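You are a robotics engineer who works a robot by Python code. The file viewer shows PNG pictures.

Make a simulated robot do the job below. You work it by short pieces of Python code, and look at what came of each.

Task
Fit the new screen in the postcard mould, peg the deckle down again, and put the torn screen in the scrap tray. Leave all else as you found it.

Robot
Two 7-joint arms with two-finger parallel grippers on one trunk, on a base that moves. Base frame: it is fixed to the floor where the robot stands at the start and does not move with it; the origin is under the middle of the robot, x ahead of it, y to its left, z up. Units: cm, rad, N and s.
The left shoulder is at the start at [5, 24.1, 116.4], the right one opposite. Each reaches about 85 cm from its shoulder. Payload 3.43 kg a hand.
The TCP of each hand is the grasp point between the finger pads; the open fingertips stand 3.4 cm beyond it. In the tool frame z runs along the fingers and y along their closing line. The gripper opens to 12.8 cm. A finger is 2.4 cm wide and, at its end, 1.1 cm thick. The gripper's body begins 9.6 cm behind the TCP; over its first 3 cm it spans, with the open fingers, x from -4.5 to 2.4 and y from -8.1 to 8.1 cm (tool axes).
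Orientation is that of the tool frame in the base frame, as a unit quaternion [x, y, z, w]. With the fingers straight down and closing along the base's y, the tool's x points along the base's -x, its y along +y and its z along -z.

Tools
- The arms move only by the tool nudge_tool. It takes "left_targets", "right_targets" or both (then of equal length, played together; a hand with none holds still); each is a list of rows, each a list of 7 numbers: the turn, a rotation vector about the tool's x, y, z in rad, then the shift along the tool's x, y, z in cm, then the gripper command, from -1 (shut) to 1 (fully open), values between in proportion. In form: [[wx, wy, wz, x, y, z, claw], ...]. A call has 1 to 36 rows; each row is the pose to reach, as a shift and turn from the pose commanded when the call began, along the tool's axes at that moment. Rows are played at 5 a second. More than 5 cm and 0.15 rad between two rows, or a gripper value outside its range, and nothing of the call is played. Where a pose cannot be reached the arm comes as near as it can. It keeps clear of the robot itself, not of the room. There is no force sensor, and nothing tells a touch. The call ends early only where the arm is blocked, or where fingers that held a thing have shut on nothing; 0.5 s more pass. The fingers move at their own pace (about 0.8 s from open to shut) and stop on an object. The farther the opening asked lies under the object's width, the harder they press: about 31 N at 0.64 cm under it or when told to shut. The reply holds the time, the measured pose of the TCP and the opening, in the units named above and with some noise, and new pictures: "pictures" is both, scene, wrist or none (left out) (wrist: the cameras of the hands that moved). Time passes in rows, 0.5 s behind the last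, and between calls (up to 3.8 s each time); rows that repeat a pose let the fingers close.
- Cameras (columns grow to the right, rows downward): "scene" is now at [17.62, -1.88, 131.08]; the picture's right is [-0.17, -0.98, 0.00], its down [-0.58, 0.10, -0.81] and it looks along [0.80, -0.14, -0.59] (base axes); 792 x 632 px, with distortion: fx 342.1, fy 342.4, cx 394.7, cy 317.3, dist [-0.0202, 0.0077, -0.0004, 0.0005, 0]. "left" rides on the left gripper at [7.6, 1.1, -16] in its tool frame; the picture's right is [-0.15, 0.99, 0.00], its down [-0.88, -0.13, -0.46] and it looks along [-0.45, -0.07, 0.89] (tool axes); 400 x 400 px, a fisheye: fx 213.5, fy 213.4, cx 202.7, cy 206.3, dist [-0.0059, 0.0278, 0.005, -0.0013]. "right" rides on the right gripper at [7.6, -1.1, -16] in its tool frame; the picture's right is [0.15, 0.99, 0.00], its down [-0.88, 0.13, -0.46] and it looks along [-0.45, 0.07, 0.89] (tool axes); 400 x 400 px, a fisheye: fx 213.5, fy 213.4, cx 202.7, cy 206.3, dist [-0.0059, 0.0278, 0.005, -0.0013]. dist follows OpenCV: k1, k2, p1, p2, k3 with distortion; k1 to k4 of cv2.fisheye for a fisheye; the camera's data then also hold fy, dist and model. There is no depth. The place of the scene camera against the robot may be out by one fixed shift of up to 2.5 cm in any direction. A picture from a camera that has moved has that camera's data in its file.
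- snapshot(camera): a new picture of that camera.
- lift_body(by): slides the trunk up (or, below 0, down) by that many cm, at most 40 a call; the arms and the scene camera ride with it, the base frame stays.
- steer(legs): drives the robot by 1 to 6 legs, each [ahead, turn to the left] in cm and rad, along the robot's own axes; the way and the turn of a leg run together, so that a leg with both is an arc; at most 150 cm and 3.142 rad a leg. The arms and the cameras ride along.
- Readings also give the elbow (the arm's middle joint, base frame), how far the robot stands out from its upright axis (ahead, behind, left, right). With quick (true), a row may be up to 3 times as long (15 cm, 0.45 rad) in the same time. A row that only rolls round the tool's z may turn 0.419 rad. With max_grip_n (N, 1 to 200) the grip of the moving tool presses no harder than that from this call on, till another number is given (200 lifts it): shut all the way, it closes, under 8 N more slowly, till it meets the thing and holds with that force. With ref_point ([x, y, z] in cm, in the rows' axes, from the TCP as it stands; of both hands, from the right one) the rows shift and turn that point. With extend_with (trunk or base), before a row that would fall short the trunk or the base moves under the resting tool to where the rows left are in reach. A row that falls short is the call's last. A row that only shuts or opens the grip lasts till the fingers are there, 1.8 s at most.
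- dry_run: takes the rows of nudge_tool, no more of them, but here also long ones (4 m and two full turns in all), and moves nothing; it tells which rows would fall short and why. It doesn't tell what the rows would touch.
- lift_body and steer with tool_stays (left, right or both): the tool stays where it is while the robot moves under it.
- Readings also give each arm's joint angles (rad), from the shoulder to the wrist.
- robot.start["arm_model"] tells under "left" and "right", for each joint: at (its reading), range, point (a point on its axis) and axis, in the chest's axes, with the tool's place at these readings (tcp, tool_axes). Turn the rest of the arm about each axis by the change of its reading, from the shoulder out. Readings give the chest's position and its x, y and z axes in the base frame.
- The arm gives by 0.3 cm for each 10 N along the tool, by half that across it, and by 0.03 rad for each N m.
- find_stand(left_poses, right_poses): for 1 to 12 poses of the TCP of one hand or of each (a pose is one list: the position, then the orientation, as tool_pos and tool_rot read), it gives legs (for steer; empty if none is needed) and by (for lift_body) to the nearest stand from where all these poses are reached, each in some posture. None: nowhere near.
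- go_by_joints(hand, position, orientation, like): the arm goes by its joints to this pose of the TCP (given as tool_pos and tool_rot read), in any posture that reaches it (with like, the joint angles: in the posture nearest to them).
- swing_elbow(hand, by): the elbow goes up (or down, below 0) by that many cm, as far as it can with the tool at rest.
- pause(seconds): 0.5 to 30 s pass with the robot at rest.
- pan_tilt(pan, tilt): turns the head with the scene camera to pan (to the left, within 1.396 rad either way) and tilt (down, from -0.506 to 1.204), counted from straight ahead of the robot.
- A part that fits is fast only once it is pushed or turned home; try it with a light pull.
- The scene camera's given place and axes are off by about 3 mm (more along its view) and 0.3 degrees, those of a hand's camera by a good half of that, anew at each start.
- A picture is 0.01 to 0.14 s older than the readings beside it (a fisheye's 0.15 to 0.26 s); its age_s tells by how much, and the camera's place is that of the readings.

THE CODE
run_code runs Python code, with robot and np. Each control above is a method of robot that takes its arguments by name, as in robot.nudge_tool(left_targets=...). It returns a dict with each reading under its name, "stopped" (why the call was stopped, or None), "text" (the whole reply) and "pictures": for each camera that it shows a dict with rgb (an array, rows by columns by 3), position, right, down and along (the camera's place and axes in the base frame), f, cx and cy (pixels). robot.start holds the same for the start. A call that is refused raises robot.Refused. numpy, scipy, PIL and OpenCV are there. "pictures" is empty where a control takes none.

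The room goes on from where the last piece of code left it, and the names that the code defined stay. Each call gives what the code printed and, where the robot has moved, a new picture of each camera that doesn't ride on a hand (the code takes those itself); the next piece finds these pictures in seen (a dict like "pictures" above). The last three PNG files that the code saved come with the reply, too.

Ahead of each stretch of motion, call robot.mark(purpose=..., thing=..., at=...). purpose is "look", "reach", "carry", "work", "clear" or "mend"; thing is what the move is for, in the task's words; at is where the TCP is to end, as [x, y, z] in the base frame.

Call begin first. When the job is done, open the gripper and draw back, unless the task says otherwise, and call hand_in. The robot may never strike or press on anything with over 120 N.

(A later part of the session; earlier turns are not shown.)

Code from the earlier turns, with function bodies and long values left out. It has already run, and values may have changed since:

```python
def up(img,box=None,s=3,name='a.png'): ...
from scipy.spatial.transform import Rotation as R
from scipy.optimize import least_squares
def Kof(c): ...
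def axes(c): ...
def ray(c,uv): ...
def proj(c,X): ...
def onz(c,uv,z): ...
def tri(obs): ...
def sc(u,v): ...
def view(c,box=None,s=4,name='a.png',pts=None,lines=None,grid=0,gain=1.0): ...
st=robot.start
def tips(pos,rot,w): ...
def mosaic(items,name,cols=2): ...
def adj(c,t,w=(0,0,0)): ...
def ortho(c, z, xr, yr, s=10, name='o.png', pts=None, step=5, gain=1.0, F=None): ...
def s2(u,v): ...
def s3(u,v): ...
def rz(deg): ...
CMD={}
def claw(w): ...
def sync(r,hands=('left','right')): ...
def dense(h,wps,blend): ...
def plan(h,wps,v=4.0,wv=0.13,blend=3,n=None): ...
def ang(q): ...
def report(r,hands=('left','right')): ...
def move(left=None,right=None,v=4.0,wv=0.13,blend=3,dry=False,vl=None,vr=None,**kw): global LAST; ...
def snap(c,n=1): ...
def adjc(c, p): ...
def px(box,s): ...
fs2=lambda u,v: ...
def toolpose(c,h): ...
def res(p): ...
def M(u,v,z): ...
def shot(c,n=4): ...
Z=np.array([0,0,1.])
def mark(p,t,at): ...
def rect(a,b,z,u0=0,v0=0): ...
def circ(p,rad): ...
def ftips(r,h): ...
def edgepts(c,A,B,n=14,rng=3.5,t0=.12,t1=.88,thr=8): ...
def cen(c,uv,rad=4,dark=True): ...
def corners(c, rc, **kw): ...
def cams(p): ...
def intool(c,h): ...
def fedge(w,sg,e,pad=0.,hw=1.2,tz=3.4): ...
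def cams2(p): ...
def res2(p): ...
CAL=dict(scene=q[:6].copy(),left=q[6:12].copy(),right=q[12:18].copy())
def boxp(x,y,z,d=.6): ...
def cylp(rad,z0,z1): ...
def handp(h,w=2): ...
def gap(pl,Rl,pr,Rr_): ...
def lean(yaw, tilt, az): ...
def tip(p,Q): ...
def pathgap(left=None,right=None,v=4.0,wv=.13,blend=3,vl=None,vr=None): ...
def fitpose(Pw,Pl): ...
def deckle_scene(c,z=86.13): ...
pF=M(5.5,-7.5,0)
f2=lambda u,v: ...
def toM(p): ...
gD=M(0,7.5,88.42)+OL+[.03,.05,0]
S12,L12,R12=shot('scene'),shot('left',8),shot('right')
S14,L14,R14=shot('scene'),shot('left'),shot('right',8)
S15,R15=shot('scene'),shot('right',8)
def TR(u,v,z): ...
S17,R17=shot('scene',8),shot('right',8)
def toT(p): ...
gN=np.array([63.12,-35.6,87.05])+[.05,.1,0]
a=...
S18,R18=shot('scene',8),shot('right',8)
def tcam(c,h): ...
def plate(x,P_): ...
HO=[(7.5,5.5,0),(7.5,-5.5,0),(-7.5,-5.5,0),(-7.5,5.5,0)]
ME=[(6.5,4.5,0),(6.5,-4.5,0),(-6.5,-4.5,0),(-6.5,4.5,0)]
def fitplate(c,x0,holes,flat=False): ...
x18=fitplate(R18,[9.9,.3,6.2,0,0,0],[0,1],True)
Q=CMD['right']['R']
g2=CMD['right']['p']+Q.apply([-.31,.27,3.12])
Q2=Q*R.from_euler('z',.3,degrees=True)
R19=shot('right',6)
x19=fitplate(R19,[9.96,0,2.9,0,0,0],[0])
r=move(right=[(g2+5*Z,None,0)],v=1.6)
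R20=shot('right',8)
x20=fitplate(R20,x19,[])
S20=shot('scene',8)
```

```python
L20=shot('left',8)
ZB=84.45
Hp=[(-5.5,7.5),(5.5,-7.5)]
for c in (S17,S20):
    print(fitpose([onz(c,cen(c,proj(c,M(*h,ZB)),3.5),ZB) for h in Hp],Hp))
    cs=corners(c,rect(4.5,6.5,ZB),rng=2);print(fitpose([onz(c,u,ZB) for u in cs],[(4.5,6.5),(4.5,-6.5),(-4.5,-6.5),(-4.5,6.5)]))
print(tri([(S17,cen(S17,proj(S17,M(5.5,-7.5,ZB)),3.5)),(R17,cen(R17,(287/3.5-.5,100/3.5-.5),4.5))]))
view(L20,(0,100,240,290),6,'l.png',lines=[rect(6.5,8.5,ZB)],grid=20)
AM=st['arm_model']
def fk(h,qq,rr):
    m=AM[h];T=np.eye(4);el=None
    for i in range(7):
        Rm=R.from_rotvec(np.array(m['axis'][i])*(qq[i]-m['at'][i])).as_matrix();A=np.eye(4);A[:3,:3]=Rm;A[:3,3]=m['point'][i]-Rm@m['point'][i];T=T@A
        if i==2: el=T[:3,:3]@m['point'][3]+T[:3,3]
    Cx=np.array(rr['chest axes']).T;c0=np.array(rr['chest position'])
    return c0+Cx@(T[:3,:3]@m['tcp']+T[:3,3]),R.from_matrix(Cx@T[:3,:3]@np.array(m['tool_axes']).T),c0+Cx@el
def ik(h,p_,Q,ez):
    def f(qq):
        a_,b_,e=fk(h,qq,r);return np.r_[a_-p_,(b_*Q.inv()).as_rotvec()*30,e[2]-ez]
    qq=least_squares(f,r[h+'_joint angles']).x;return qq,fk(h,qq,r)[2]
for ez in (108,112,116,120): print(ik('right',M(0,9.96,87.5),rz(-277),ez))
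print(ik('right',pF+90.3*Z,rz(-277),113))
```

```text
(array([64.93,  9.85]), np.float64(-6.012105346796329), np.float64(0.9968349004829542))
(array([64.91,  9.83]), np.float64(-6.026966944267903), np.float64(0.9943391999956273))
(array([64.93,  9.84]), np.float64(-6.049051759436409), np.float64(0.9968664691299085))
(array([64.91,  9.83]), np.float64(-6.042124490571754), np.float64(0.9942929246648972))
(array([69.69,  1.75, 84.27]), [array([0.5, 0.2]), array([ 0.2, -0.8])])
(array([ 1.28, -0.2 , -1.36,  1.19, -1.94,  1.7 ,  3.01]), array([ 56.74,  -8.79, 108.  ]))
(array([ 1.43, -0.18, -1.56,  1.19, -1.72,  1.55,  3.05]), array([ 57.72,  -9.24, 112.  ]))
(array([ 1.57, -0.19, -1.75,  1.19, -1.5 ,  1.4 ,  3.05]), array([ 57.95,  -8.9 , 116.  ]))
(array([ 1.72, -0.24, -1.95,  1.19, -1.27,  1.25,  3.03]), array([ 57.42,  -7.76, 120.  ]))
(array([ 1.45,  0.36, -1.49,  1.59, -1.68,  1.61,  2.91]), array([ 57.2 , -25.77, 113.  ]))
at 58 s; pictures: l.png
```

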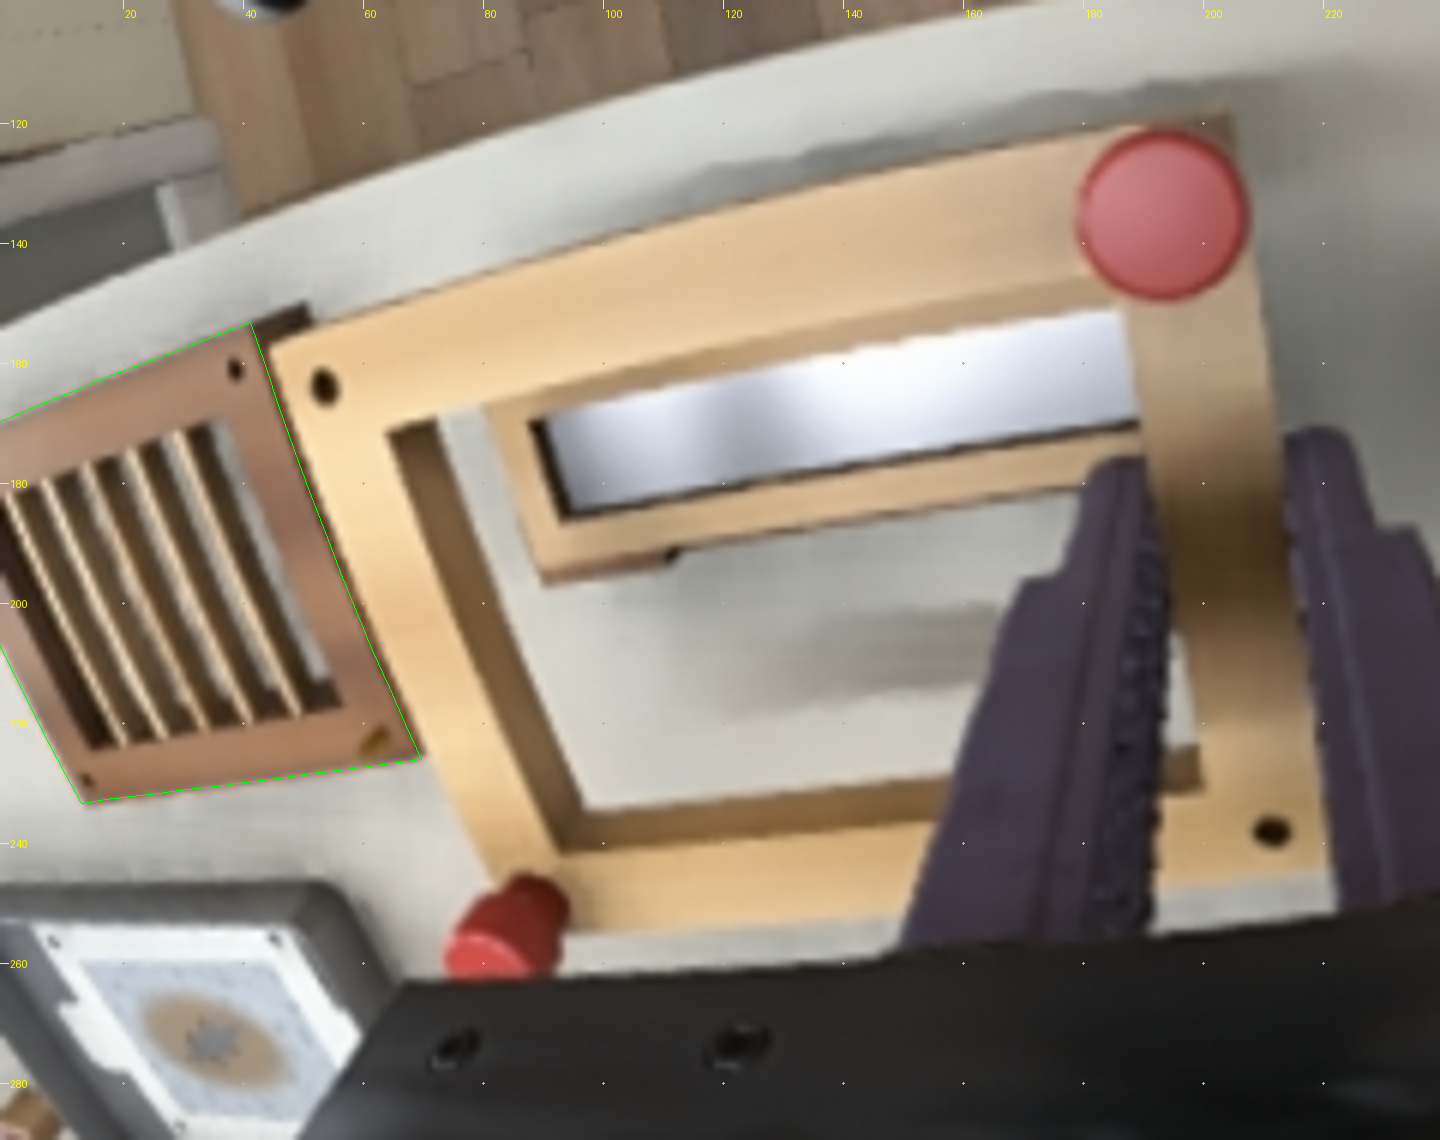

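```python
MC=np.array([64.92,9.84,0]);YAW=-6.03
Q3=rz(YAW-90+.34);g3=MC-Q3.apply([9.94,.04,0]);g3[2]=87.32;g3+=[.03,.1,0]
p0=CMD['right']['p']
a=dict(right=[((p0+g3+4.9*Z)/2+.5*Z,rz(-186.5),0),(g3+4*Z,Q3,0),(g3+1.9*Z,Q3,0)],v=[3,3,1.1],wv=.135,blend=1)
d=move(dry=True,**a)
mark('carry','new screen',g3)
r=move(**a)
S21,L21,R21=shot('scene',8),shot('left',8),shot('right',8)
x21=fitplate(R21,x20,[])
ls=[rect(6.5,8.5,ZB)]
view(R21,(100,0,340,230),5,'r.png',lines=ls,grid=20)
view(S21,(275,280,455,405),8,'s.png',grid=10)
view(L21,(0,140,110,250),10,'l.png',grid=10)
```

```text
27 rows right hand would fall short: row 25, 26, 27 (row 25: joint 3, 7 at its end (1 is at the shoulder); short by 0.5 cm and 2.74 rad; another posture of the arm reaches the last pose; with extend_with the robot looks for a place from which the rows are in reach)
t 64.2 stopped None
right [63.92 -0.11 89.37] ang [-95.92   0.06   0.41] w 3.91 cmd [63.92  0.05 89.22] elbow [55.54, -29.42, 112.45] q [1.428, 0.473, -1.517, 1.854, -1.693, 1.588, -0.106]
plate [9.95 0.05 2.84] [ 0.21 -0.4   0.35] edges 74 0.14 holes []
at 64 s; pictures: scene, r.png, s.png, l.png
```

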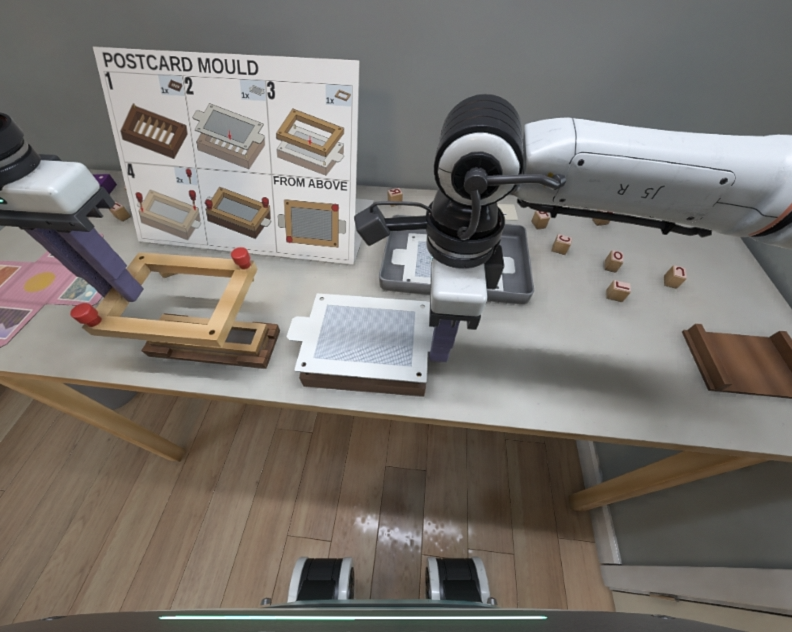

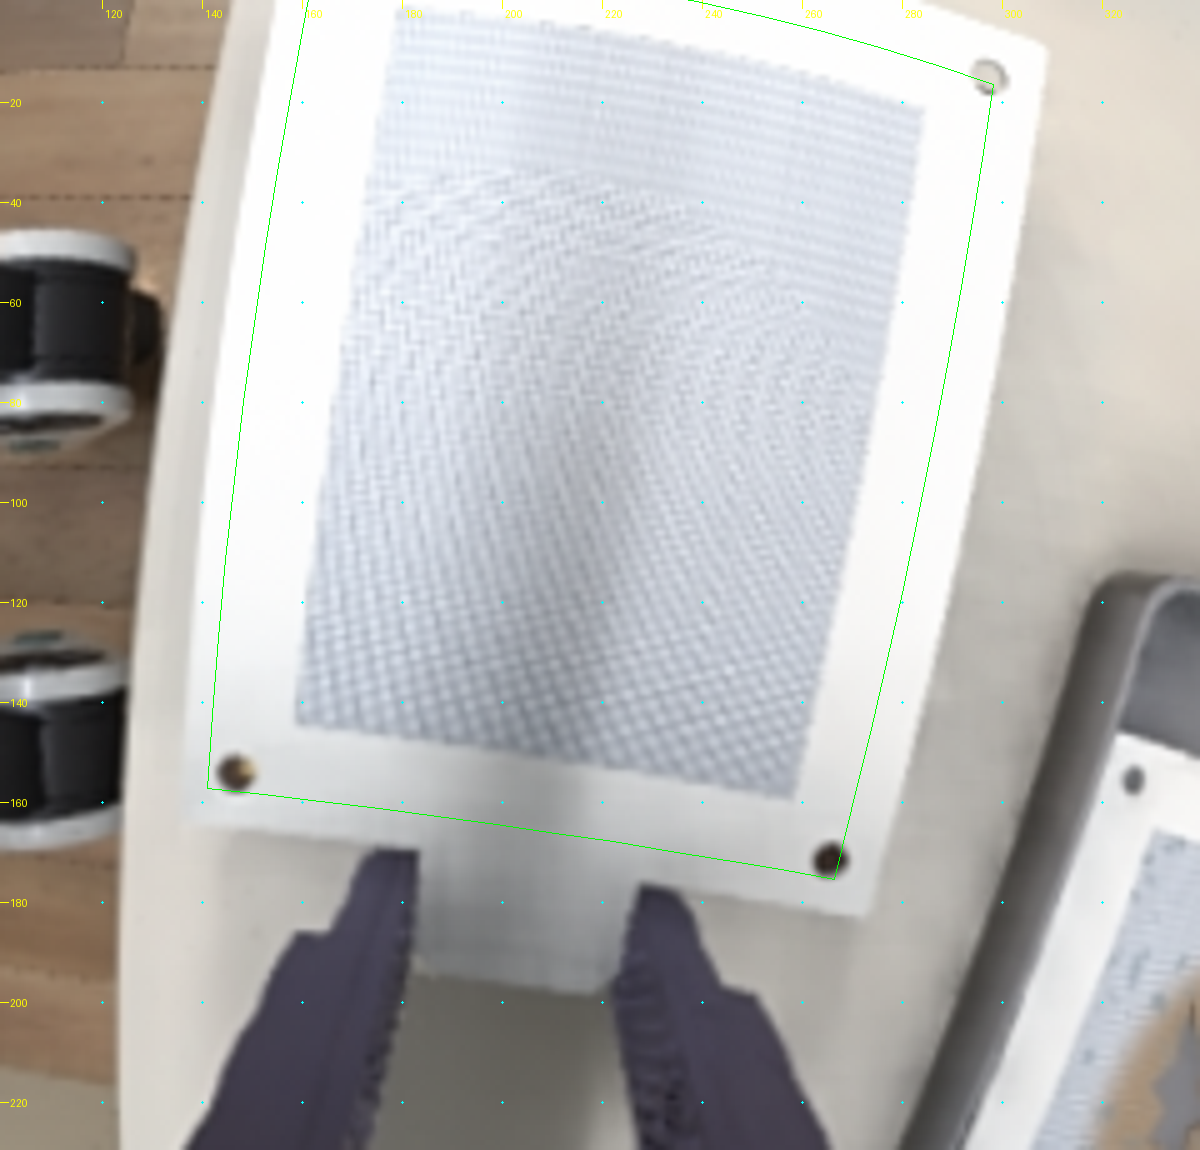

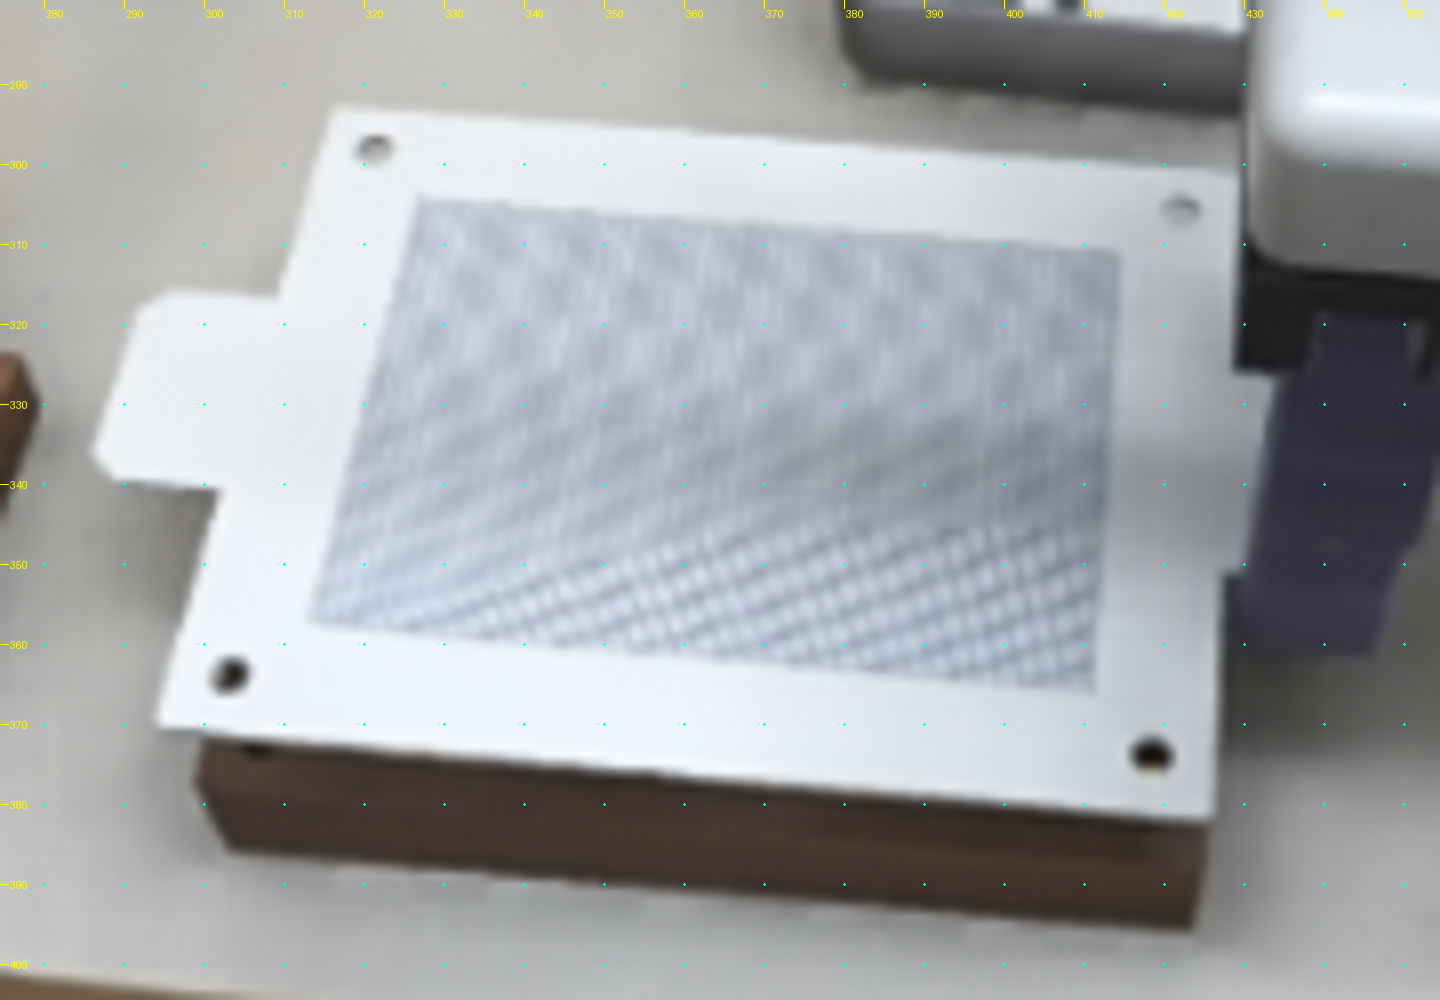

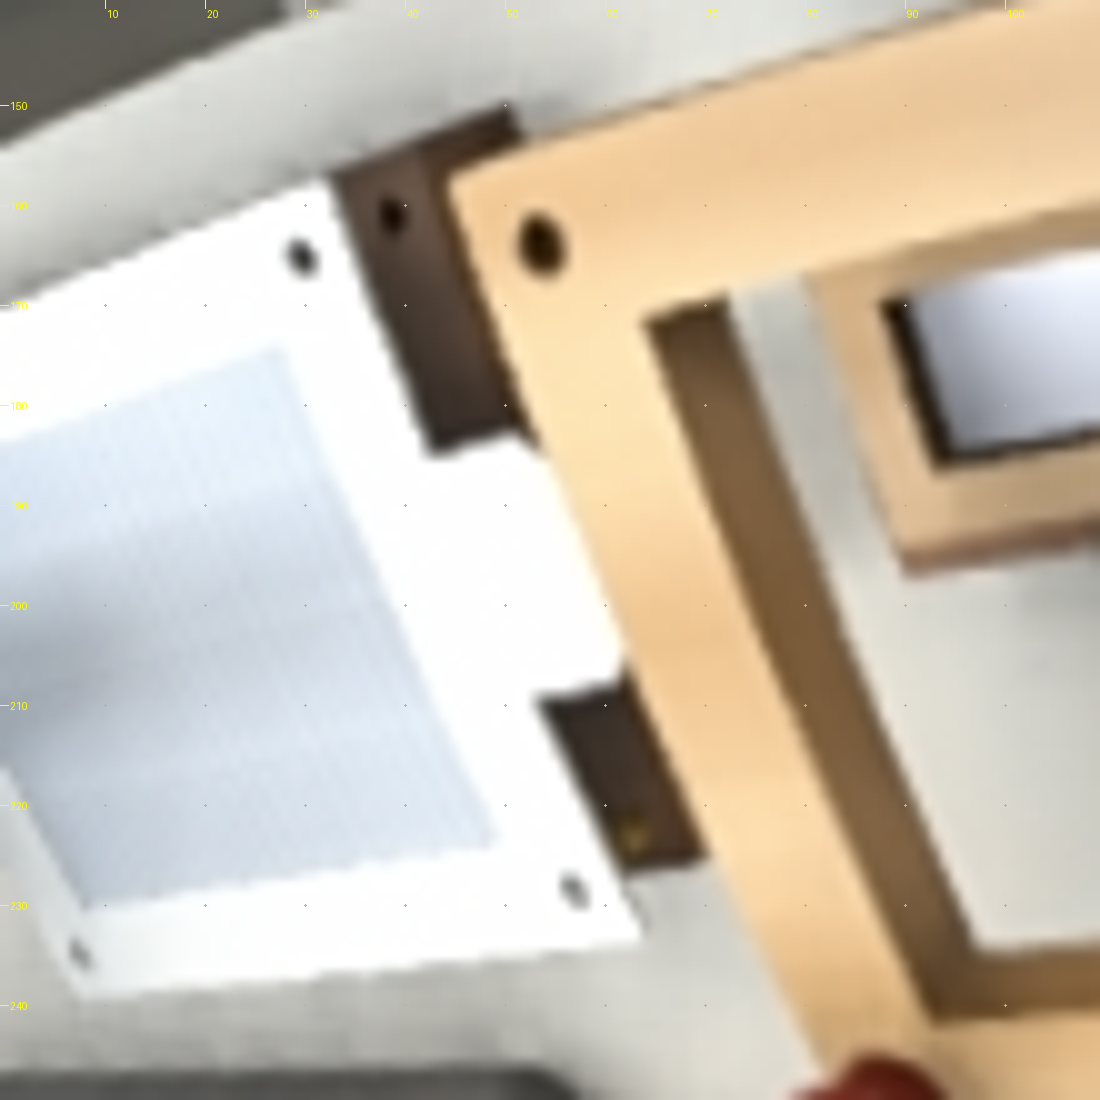

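```python
def tri_h(cs,p_,rad=4):
    return tri([(c,cen(c,proj(c,p_),rad)) for c in cs])
for h in Hp:
    try:
        x,e=tri_h((S20,L20),M(*h,ZB),3.5);print('mould',h,toM(x),e)
    except Exception as ex: print(ex)
for h in [(-5.5,7.5),(5.5,-7.5),(5.5,7.5)]:
    x,e=tri_h((S21,L21),M(*h,86.65),3.6);print('screen',h,toM(x),e)
for h in [(-5.5,-7.5),(5.5,-7.5),(5.5,7.5)]:
    x,e=tri([(S21,cen(S21,proj(S21,M(*h,86.6)),4)),(R21,cen(R21,proj(R21,M(*h,86.6)),5.5))]);print('screen SR',h,toM(x),e)
for z in (86.5,86.6,86.7):
    H4=[(5.5,7.5),(5.5,-7.5),(-5.5,-7.5),(-5.5,7.5)];print(z,fitpose([onz(S21,cen(S21,proj(S21,M(*h,z)),4),z) for h in H4],H4))
view(R21,(130,140,165,170),25,'r.png',pts=[M(-5.5,-7.5,z) for z in (ZB,85.7,86.55)],grid=5)
```

```text
mould (-5.5, 7.5) [-5.45  7.46 84.5 ] [array([ 0.2, -0.4]), array([ 0. , -0.3])]
mould (5.5, -7.5) [ 5.65 -7.49 84.4 ] [array([ 0.1, -0.7]), array([ 0. , -0.5])]
screen (-5.5, 7.5) [-5.45  7.5  86.73] [array([ 0.1, -0.2]), array([ 0. , -0.2])]
screen (5.5, -7.5) [ 5.3  -7.45 87.13] [array([ 0.3, -1.4]), array([ 0.1, -1.1])]
screen (5.5, 7.5) [ 5.52  7.5  86.71] [array([ 0. , -0.2]), array([ 0. , -0.2])]
screen SR (-5.5, -7.5) [-5.46 -7.51 86.55] [array([ 0.7, -0.2]), array([-0.2, -1. ])]
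screen SR (5.5, -7.5) [ 5.52 -7.5  86.57] [array([ 0.4, -0.2]), array([-0.2, -0.7])]
screen SR (5.5, 7.5) [ 5.73  7.59 86.37] [array([0.1, 0.1]), array([ 0.2, -0.2])]
86.5 (array([65.01,  9.91]), np.float64(-6.347229068768789), np.float64(1.0006023958695098))
86.6 (array([64.95,  9.9 ]), np.float64(-6.347229068768809), np.float64(0.9980773783255653))
86.7 (array([64.88,  9.89]), np.float64(-6.347229068768794), np.float64(0.9955523607816209))
at 64 s; pictures: r.png
```

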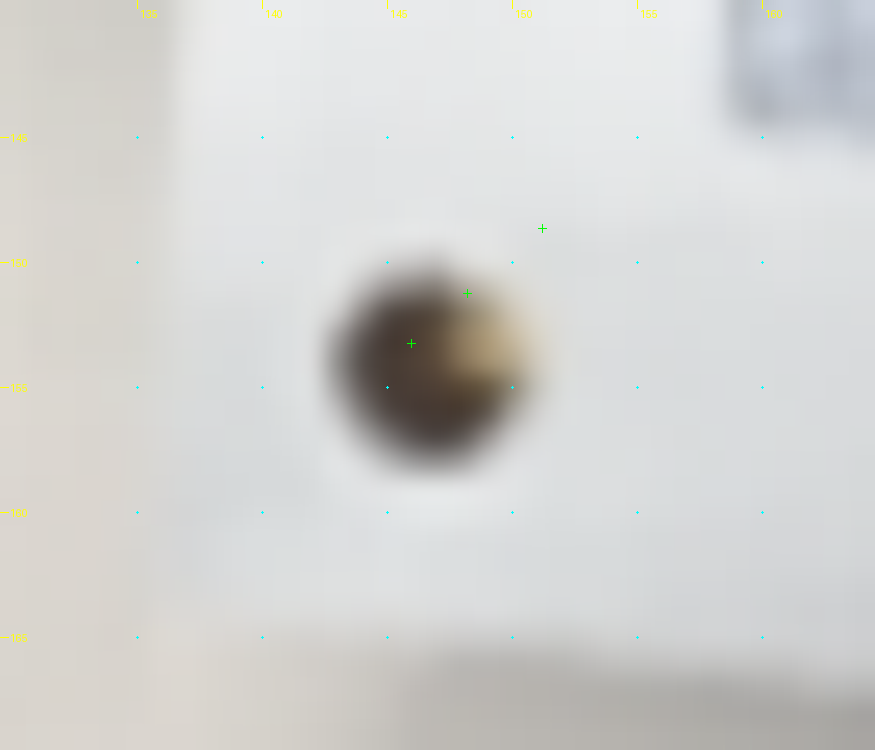

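```python
Q3b=rz(YAW-90+.58);g3b=g3+[.03,-.04,.03]
r=move(right=[(g3b+1.4*Z,Q3b,0),(g3b,Q3b,0)],v=.45,blend=.1)
S22,L22,R22=shot('scene',6),shot('left',6),shot('right',6)
x22=fitplate(R22,x21,[])
view(R22,(100,0,340,230),5,'r.png',grid=20)
view(S22,(275,280,455,405),8,'s.png',lines=[rect(6.5,8.5,84.58)])
view(L22,(0,140,110,250),8,'l.png',grid=10)
```

```text
t 65.7 stopped None
right [63.94  0.11 87.51] ang [-95.51  -0.08   0.08] w 3.91 cmd [63.95  0.01 87.35] elbow [55.67, -28.73, 111.5] q [1.401, 0.464, -1.543, 1.84, -1.73, 1.564, -0.117]
plate [9.95 0.05 2.84] [ 0.23 -0.45  0.35] edges 74 0.11 holes []
at 66 s; pictures: scene, r.png, s.png, l.png
```

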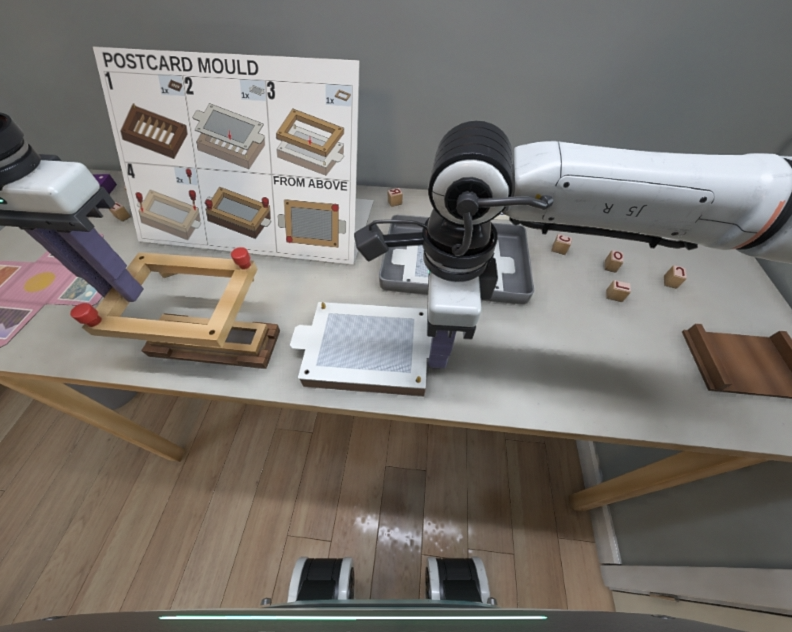

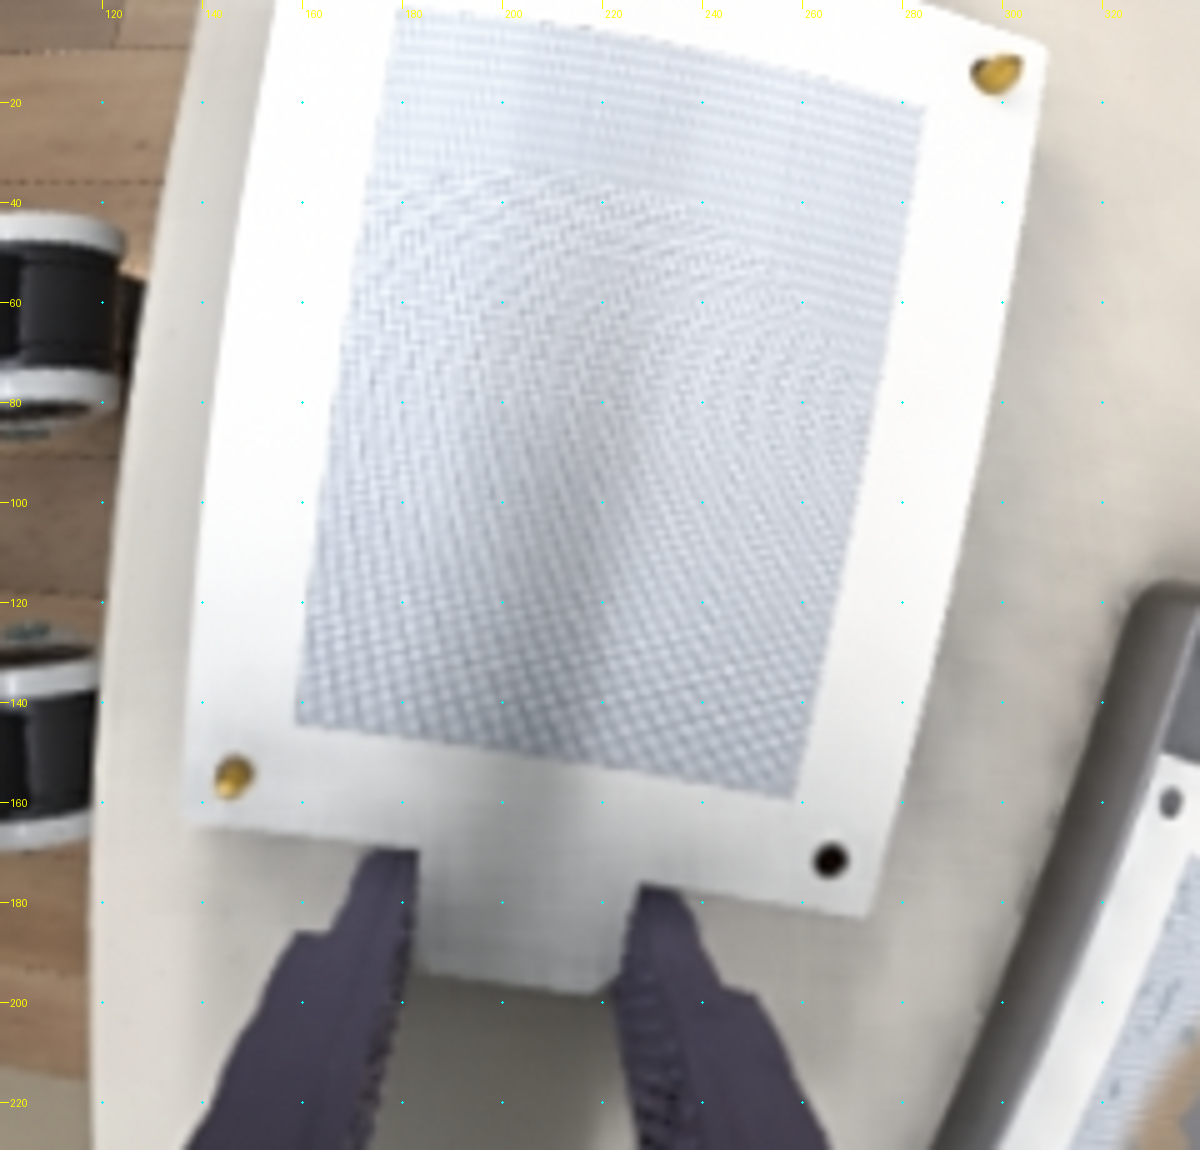

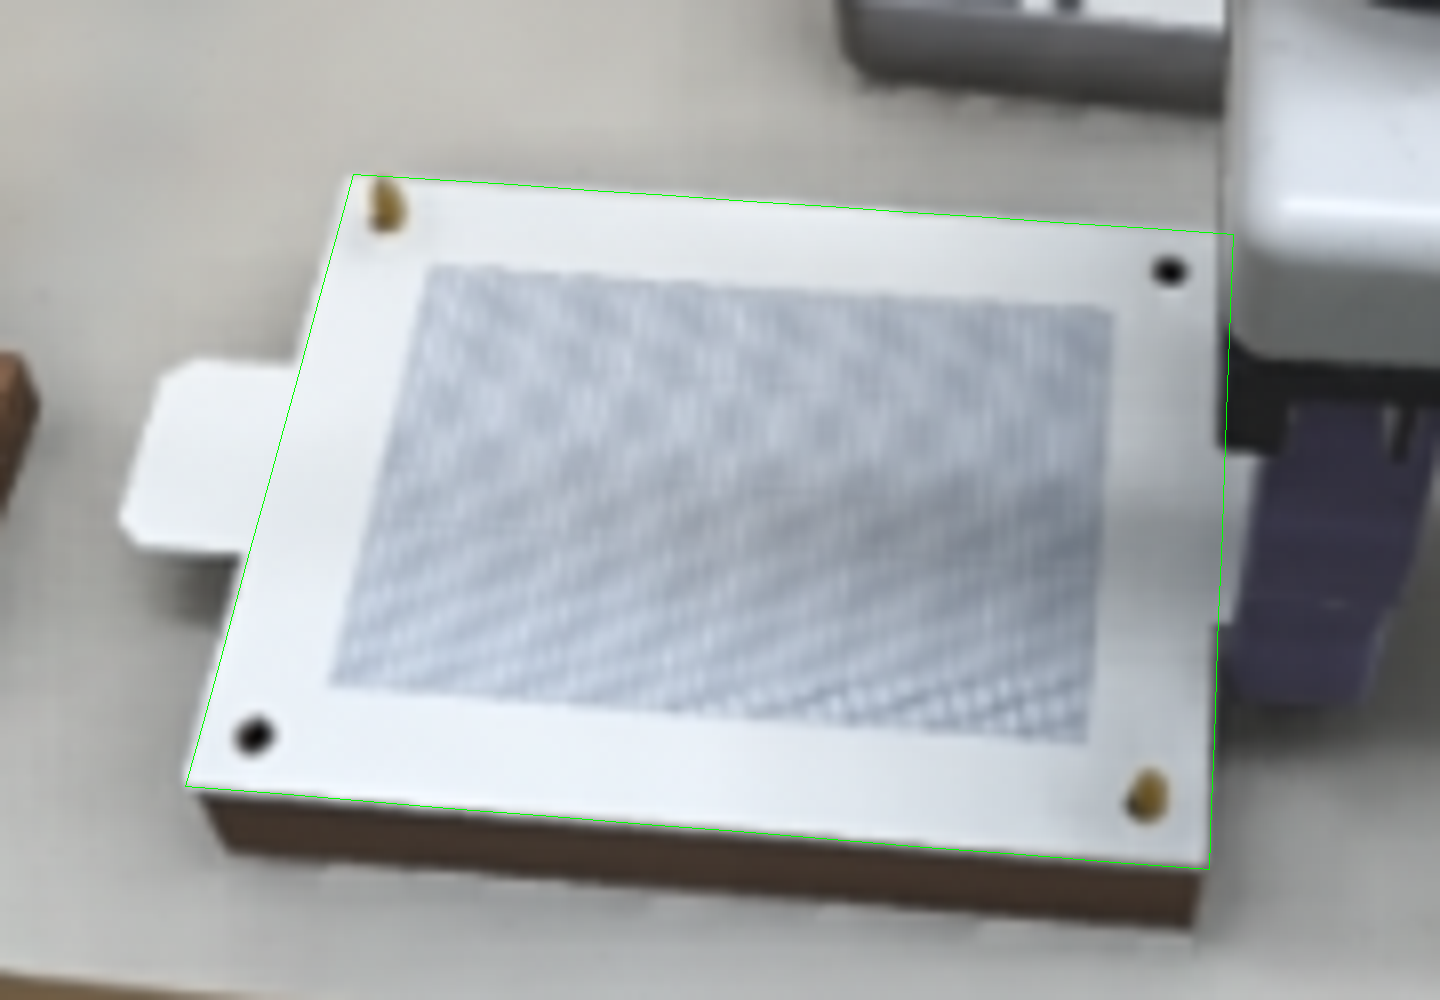

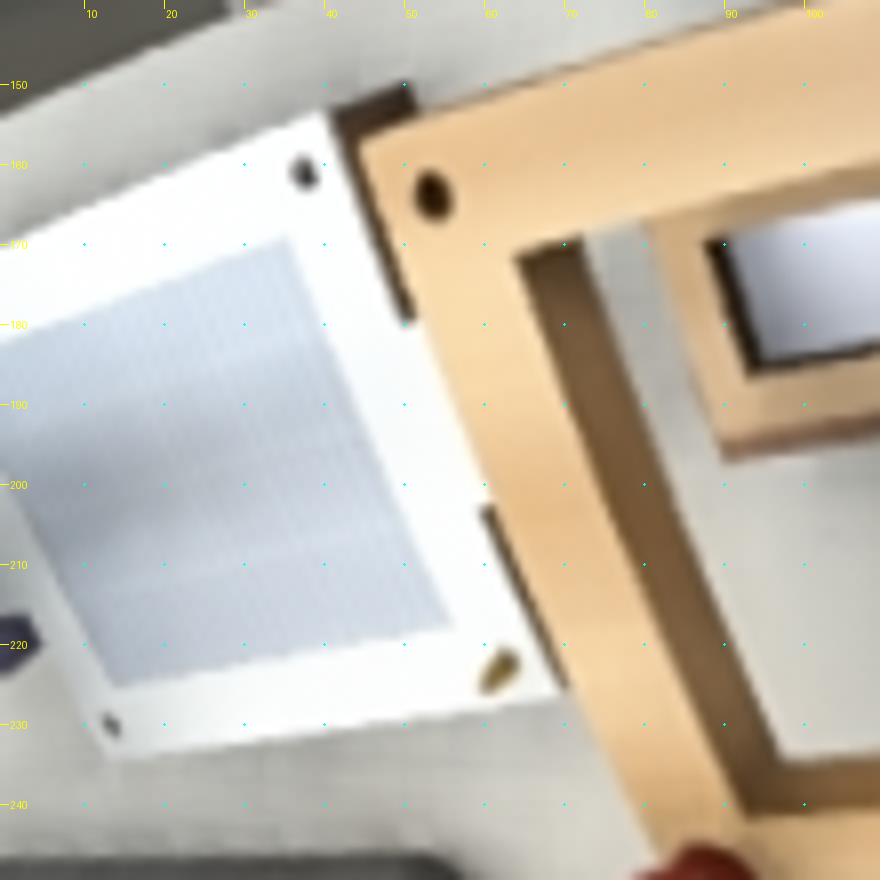

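```python
mark('clear','new screen',M(0,-16,94))
r=move(right=[(g3b-.08*Z,None,6.0)])
dl=R.from_euler('z',6.64,degrees=True).apply(gD-np.array([64.9,9.78,0]))
gD2=M(*dl);print(dl,gD2)
a=dict(left=[(gD2+5*Z,rz(YAW),0),(gD2+3*Z,None,0)],right=[(g3b+[-.2,-1.5,3],None,6),(M(1,-16,94),rz(YAW-90),5)],vl=[3,1.1],vr=2,blend=1)
pathgap(**a)
mark('carry','deckle',gD2)
r=move(**a)
S23,L23,R23=shot('scene',8),shot('left',8),shot('right',8)
ls=[rect(6.5,8.5,84.58),rect(6.5,8.5,89.15)]
mosaic([dict(c=L23,box=(30,80,260,280),s=4,lines=ls),dict(c=R23,box=(110,0,340,200),s=4,lines=ls)],'r.png')
view(S23,(275,260,455,405),8,'s.png',lines=ls)
```

```text
t 66.5 stopped None
right [63.86  0.   87.33] ang [-95.51  -0.08   0.08] w 5.99 cmd [63.95  0.01 87.27] elbow [55.49, -28.82, 111.22] q [1.4, 0.464, -1.545, 1.838, -1.731, 1.562, -0.119]
[-0.05  7.69 88.42] [65.68 17.49 88.42]
gaps [22.9 20.3 17.7 15.2 12.8 10.6  8.6  6.5  5.4  6.6  7. ]
left lowest [91.4 91.2 91.1 90.9 90.7 90.5 90.4 90.2 89.6 88.6 88. ]
right lowest [84.3 85.1 86.  86.8 87.5 88.  88.6 89.2 89.7 90.3 90.6]
t 69.0 stopped None
left [65.75 17.36 91.29] ang [-6.42 -0.11 -0.01] w 1.94 cmd [65.68 17.49 91.42] elbow [55.91, 46.02, 116.17] q [1.553, 0.546, -1.593, 1.845, -1.597, 1.543, -1.939]
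right [64.32 -6.4  94.15] ang [-95.84  -0.01   0.16] w 5.1 cmd [64.23 -6.18 94.  ] elbow [53.11, -34.19, 114.92] q [1.499, 0.658, -1.445, 1.93, -1.593, 1.663, -0.215]
at 69 s; pictures: scene, r.png, s.png
```

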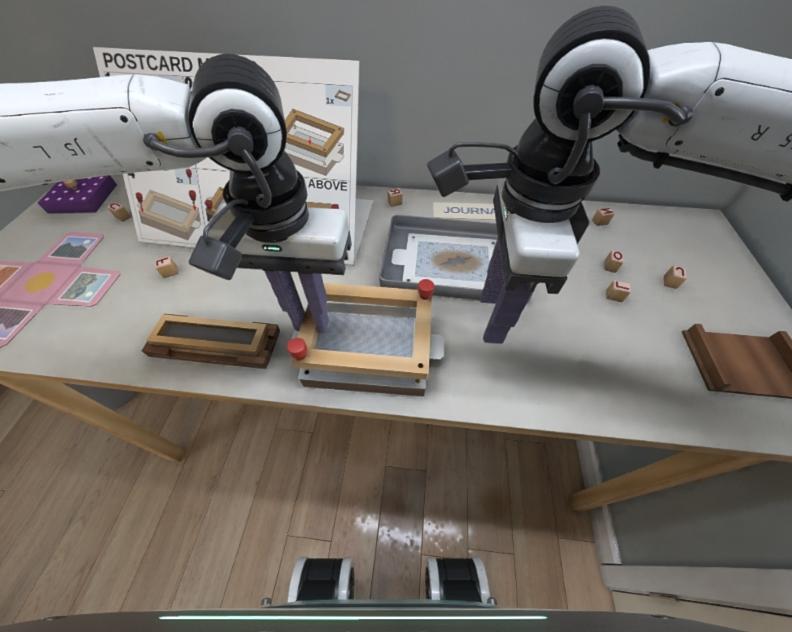

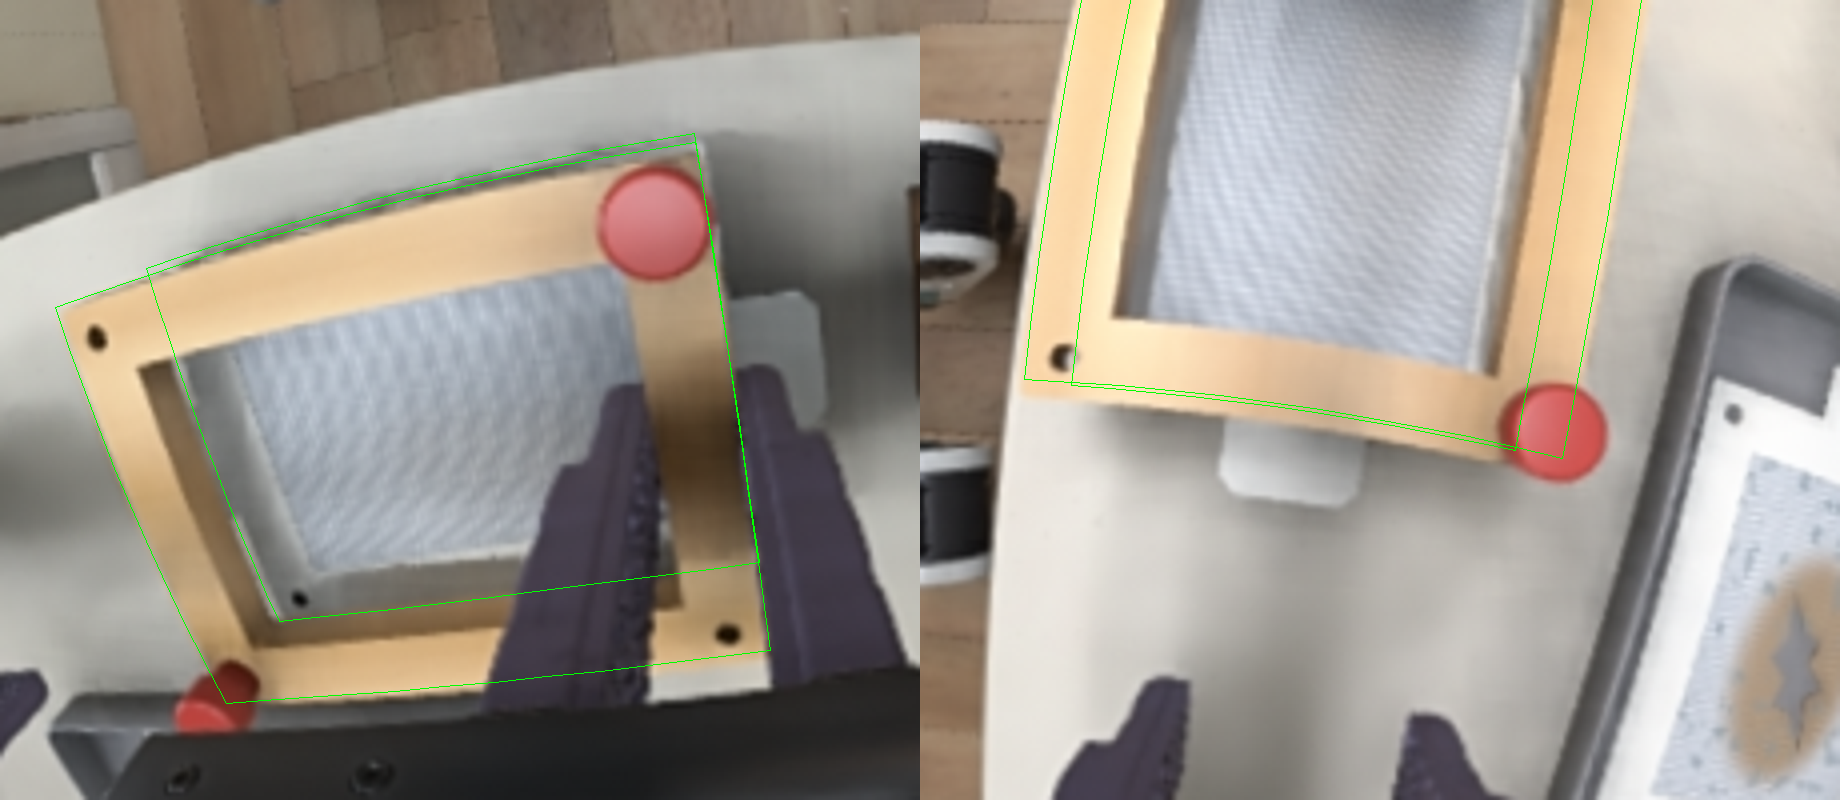

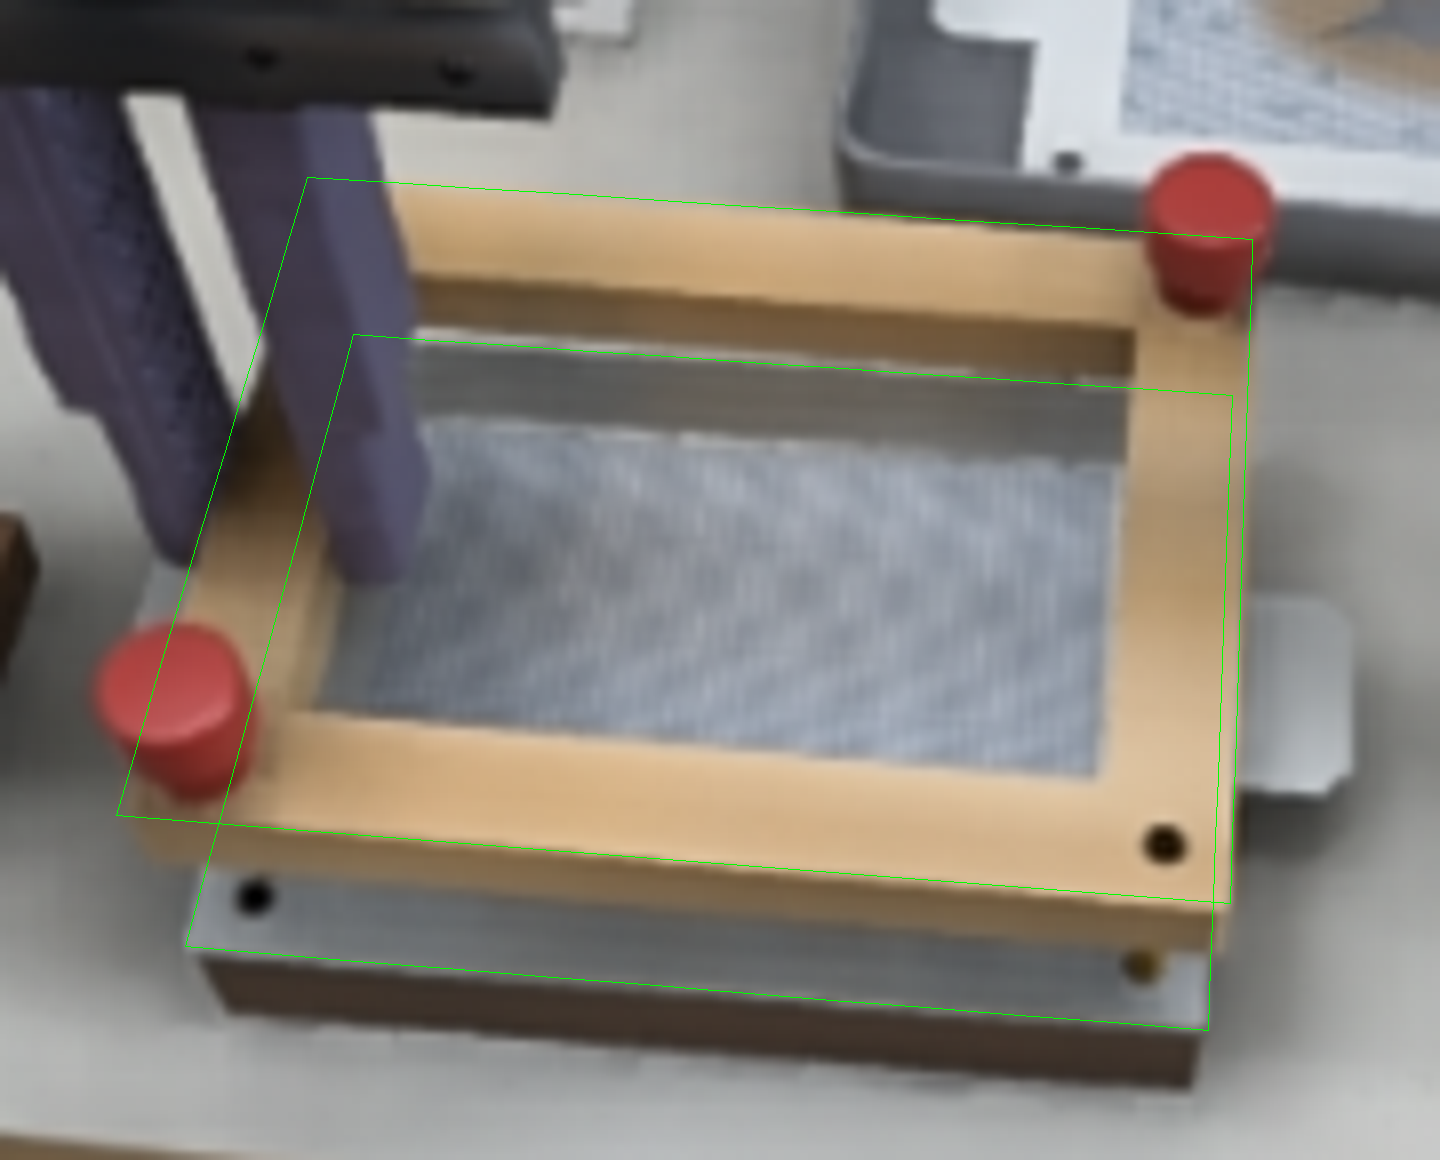

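```python
ct=tcam(R18,'right')
E=edgepts(ct,plate(x18,(-10.8,-1.2,0)),plate(x18,(-10.8,1.2,0)),n=8,rng=2.5,thr=2)
Ri=R.from_rotvec(x18[3:]).inv();TAB=-np.median([Ri.apply(onz(ct,e[1],x18[2])-x18[:3])[0] for e in E]);print('tab end',TAB)
views=dict(S=S23,L=L23,R=R23)
segs=[('S','s',(4.5,-5.8),(4.5,-2)),('S','s',(1.3,-TAB),(-1.3,-TAB)),('S','s',(-2,-9.2),(-2,-10.1)),
 ('L','s',(-3,-6.5),(4,-6.5)),('L','s',(4.5,-6),(4.5,-2)),('L','s',(-1.3,TAB),(.5,TAB)),('L','s',(-2,9),(-2,10)),
 ('R','s',(-4.5,-6),(-4.5,0)),('R','s',(1.3,-TAB),(-1.3,-TAB)),('R','s',(-2,-9.2),(-2,-10.1)),('R','s',(2,-9.2),(2,-10.1)),
 ('S','d',(4.5,-6),(4.5,5)),('S','d',(4,-6.5),(-4,-6.5)),('S','d',(-4.5,-6),(-4.5,5)),
 ('L','d',(4.5,-6),(4.5,2)),('L','d',(4,-6.5),(-4,-6.5)),('L','d',(-4.5,-5),(-4.5,5)),('L','d',(-3.7,6.5),(-2,6.5)),
 ('R','d',(4.5,-6),(4.5,1)),('R','d',(3.5,-6.5),(-3.5,-6.5)),('R','d',(-4.5,-6),(-4.5,0))]
hol=[('S','s',(-5.5,7.5),3.6),('L','s',(5.5,-7.5),3.3),('S','d',(-5.5,-7.5),4.3),('L','d',(-5.5,-7.5),4.5),('L','d',(5.5,7.5),4.5)]
def obj(p_,o_,uv):
    uv=np.atleast_2d(np.array(uv,float));P_=np.c_[uv,np.zeros(len(uv))]
    loc=R.from_rotvec([0,0,p_[2]]).apply(P_)+[p_[0],p_[1],84.58] if o_=='s' else R.from_rotvec(p_[6:9]).apply(P_)+p_[3:6]
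    return MC+R.from_euler('z',YAW,degrees=True).apply(loc)
def vc(p_): return {k:adj(c,p_[9+6*i:12+6*i],p_[12+6*i:15+6*i]) for i,(k,c) in enumerate(views.items())}
x=np.zeros(27);x[5]=89.05;x[15]=-.15;x[21:23]=[0,.3]
for rng in (2.5,1.5,1.5):
    V=vc(x);EE=[];HH=[]
    for k,o_,A,B in segs:
        A=np.array(A,float);B=np.array(B,float);n=max(3,int(np.linalg.norm(A-B)*1.2))
        E=edgepts(V[k],obj(x,o_,A)[0],obj(x,o_,B)[0],n=n,rng=rng,t0=0,t1=1,thr=4)
        if E: EE.append((k,o_,np.array([A+(B-A)*e[0] for e in E]),np.array([e[1] for e in E]),np.array([e[2] for e in E])))
    for k,o_,h,rad in hol: HH.append((k,o_,h,cen(V[k],proj(V[k],obj(x,o_,h)[0]),rad)))
    def f(p_):
        V=vc(p_);o=[np.sum((proj(V[k],obj(p_,o_,P_))-U)*N,1)/.4 for k,o_,P_,U,N in EE]+[(proj(V[k],obj(p_,o_,h)[0])-u)/.12 for k,o_,h,u in HH]
        return np.r_[np.concatenate(o),p_[6:8]/.008,p_[9:12]/.05,p_[12:15]/.001,p_[15:18]/.2,p_[18:21]/.005,p_[21:24]/.2,p_[24:27]/.005]
    o=least_squares(f,x,loss='soft_l1');x=o.x
    print('screen',x[:2],np.degrees(x[2]).round(2),'deckle',x[3:6],np.degrees(x[6:9]),'med',np.median(np.abs(o.fun)).round(2))
print(x[9:].reshape(3,6)*[1,1,1,57.3,57.3,57.3])
for h in [(-5.5,-7.5),(5.5,7.5)]: print(h,toM(obj(x,'d',h)[0]),toM(obj(x,'s',h)[0]),cen(L12,proj(L12,gD+[0,0,-2.3]+R.from_euler('z',-6.64,degrees=True).apply([h[0],h[1]-7.65,0])),4.5),cen(L23,proj(vc(x)['L'],obj(x,'d',h)[0]),4.5))
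# did the mould's base move?
for c in (S20,S23):
    for A,B in (((-6.5,-7,81.7),(-6.5,7,81.7)),((-6.5,8.5,82),(-6.5,8.5,84)),((-6.5,-8.5,82),(-6.5,-8.5,84))):
        E=edgepts(c,M(*A),M(*B),n=6,rng=2);print(np.array([(e[1]-proj(c,M(*(np.array(A)+e[0]*(np.array(B)-A)))))@e[2] for e in E]),end=' ')
    print()
```

```text
tab end 10.88434436566331
screen [0.09 0.08] 0.48 deckle [ 0.12 -0.04 88.89] [ 0.18  0.07 -0.54] med 0.29
screen [0.1  0.09] 0.51 deckle [ 0.13 -0.05 88.89] [ 0.18  0.08 -0.56] med 0.31
screen [0.1  0.08] 0.51 deckle [ 0.13 -0.05 88.89] [ 0.18  0.08 -0.56] med 0.3
[[-0.   -0.01  0.   -0.   -0.01  0.  ]
 [-0.11 -0.03 -0.26  0.09  0.05 -0.02]
 [ 0.13  0.41 -0.47  0.1   0.13 -0.02]]
(-5.5, -7.5) [-5.45 -7.5  88.87] [-5.34 -7.46 84.58] [ 53.45 164.09] [ 53.74 164.13]
(5.5, 7.5) [ 5.7   7.39 88.9 ] [ 5.53  7.63 84.58] [211.57 237.95] [211.58 237.94]
[0.75 0.71 0.76 0.6  0.72 0.8 ] [1.08 1.   0.94 0.91 0.9  0.89] [-0.7  -0.65 -0.61 -0.59 -0.61 -0.61] 
[0.54 0.78 0.62 0.55 0.64 0.62] [0.81 0.76 0.68 0.66 0.58 0.53] [-0.79 -0.75 -0.7  -0.68 -0.69 -0.69]
at 69 s; pictures: none, as the robot has not moved
```

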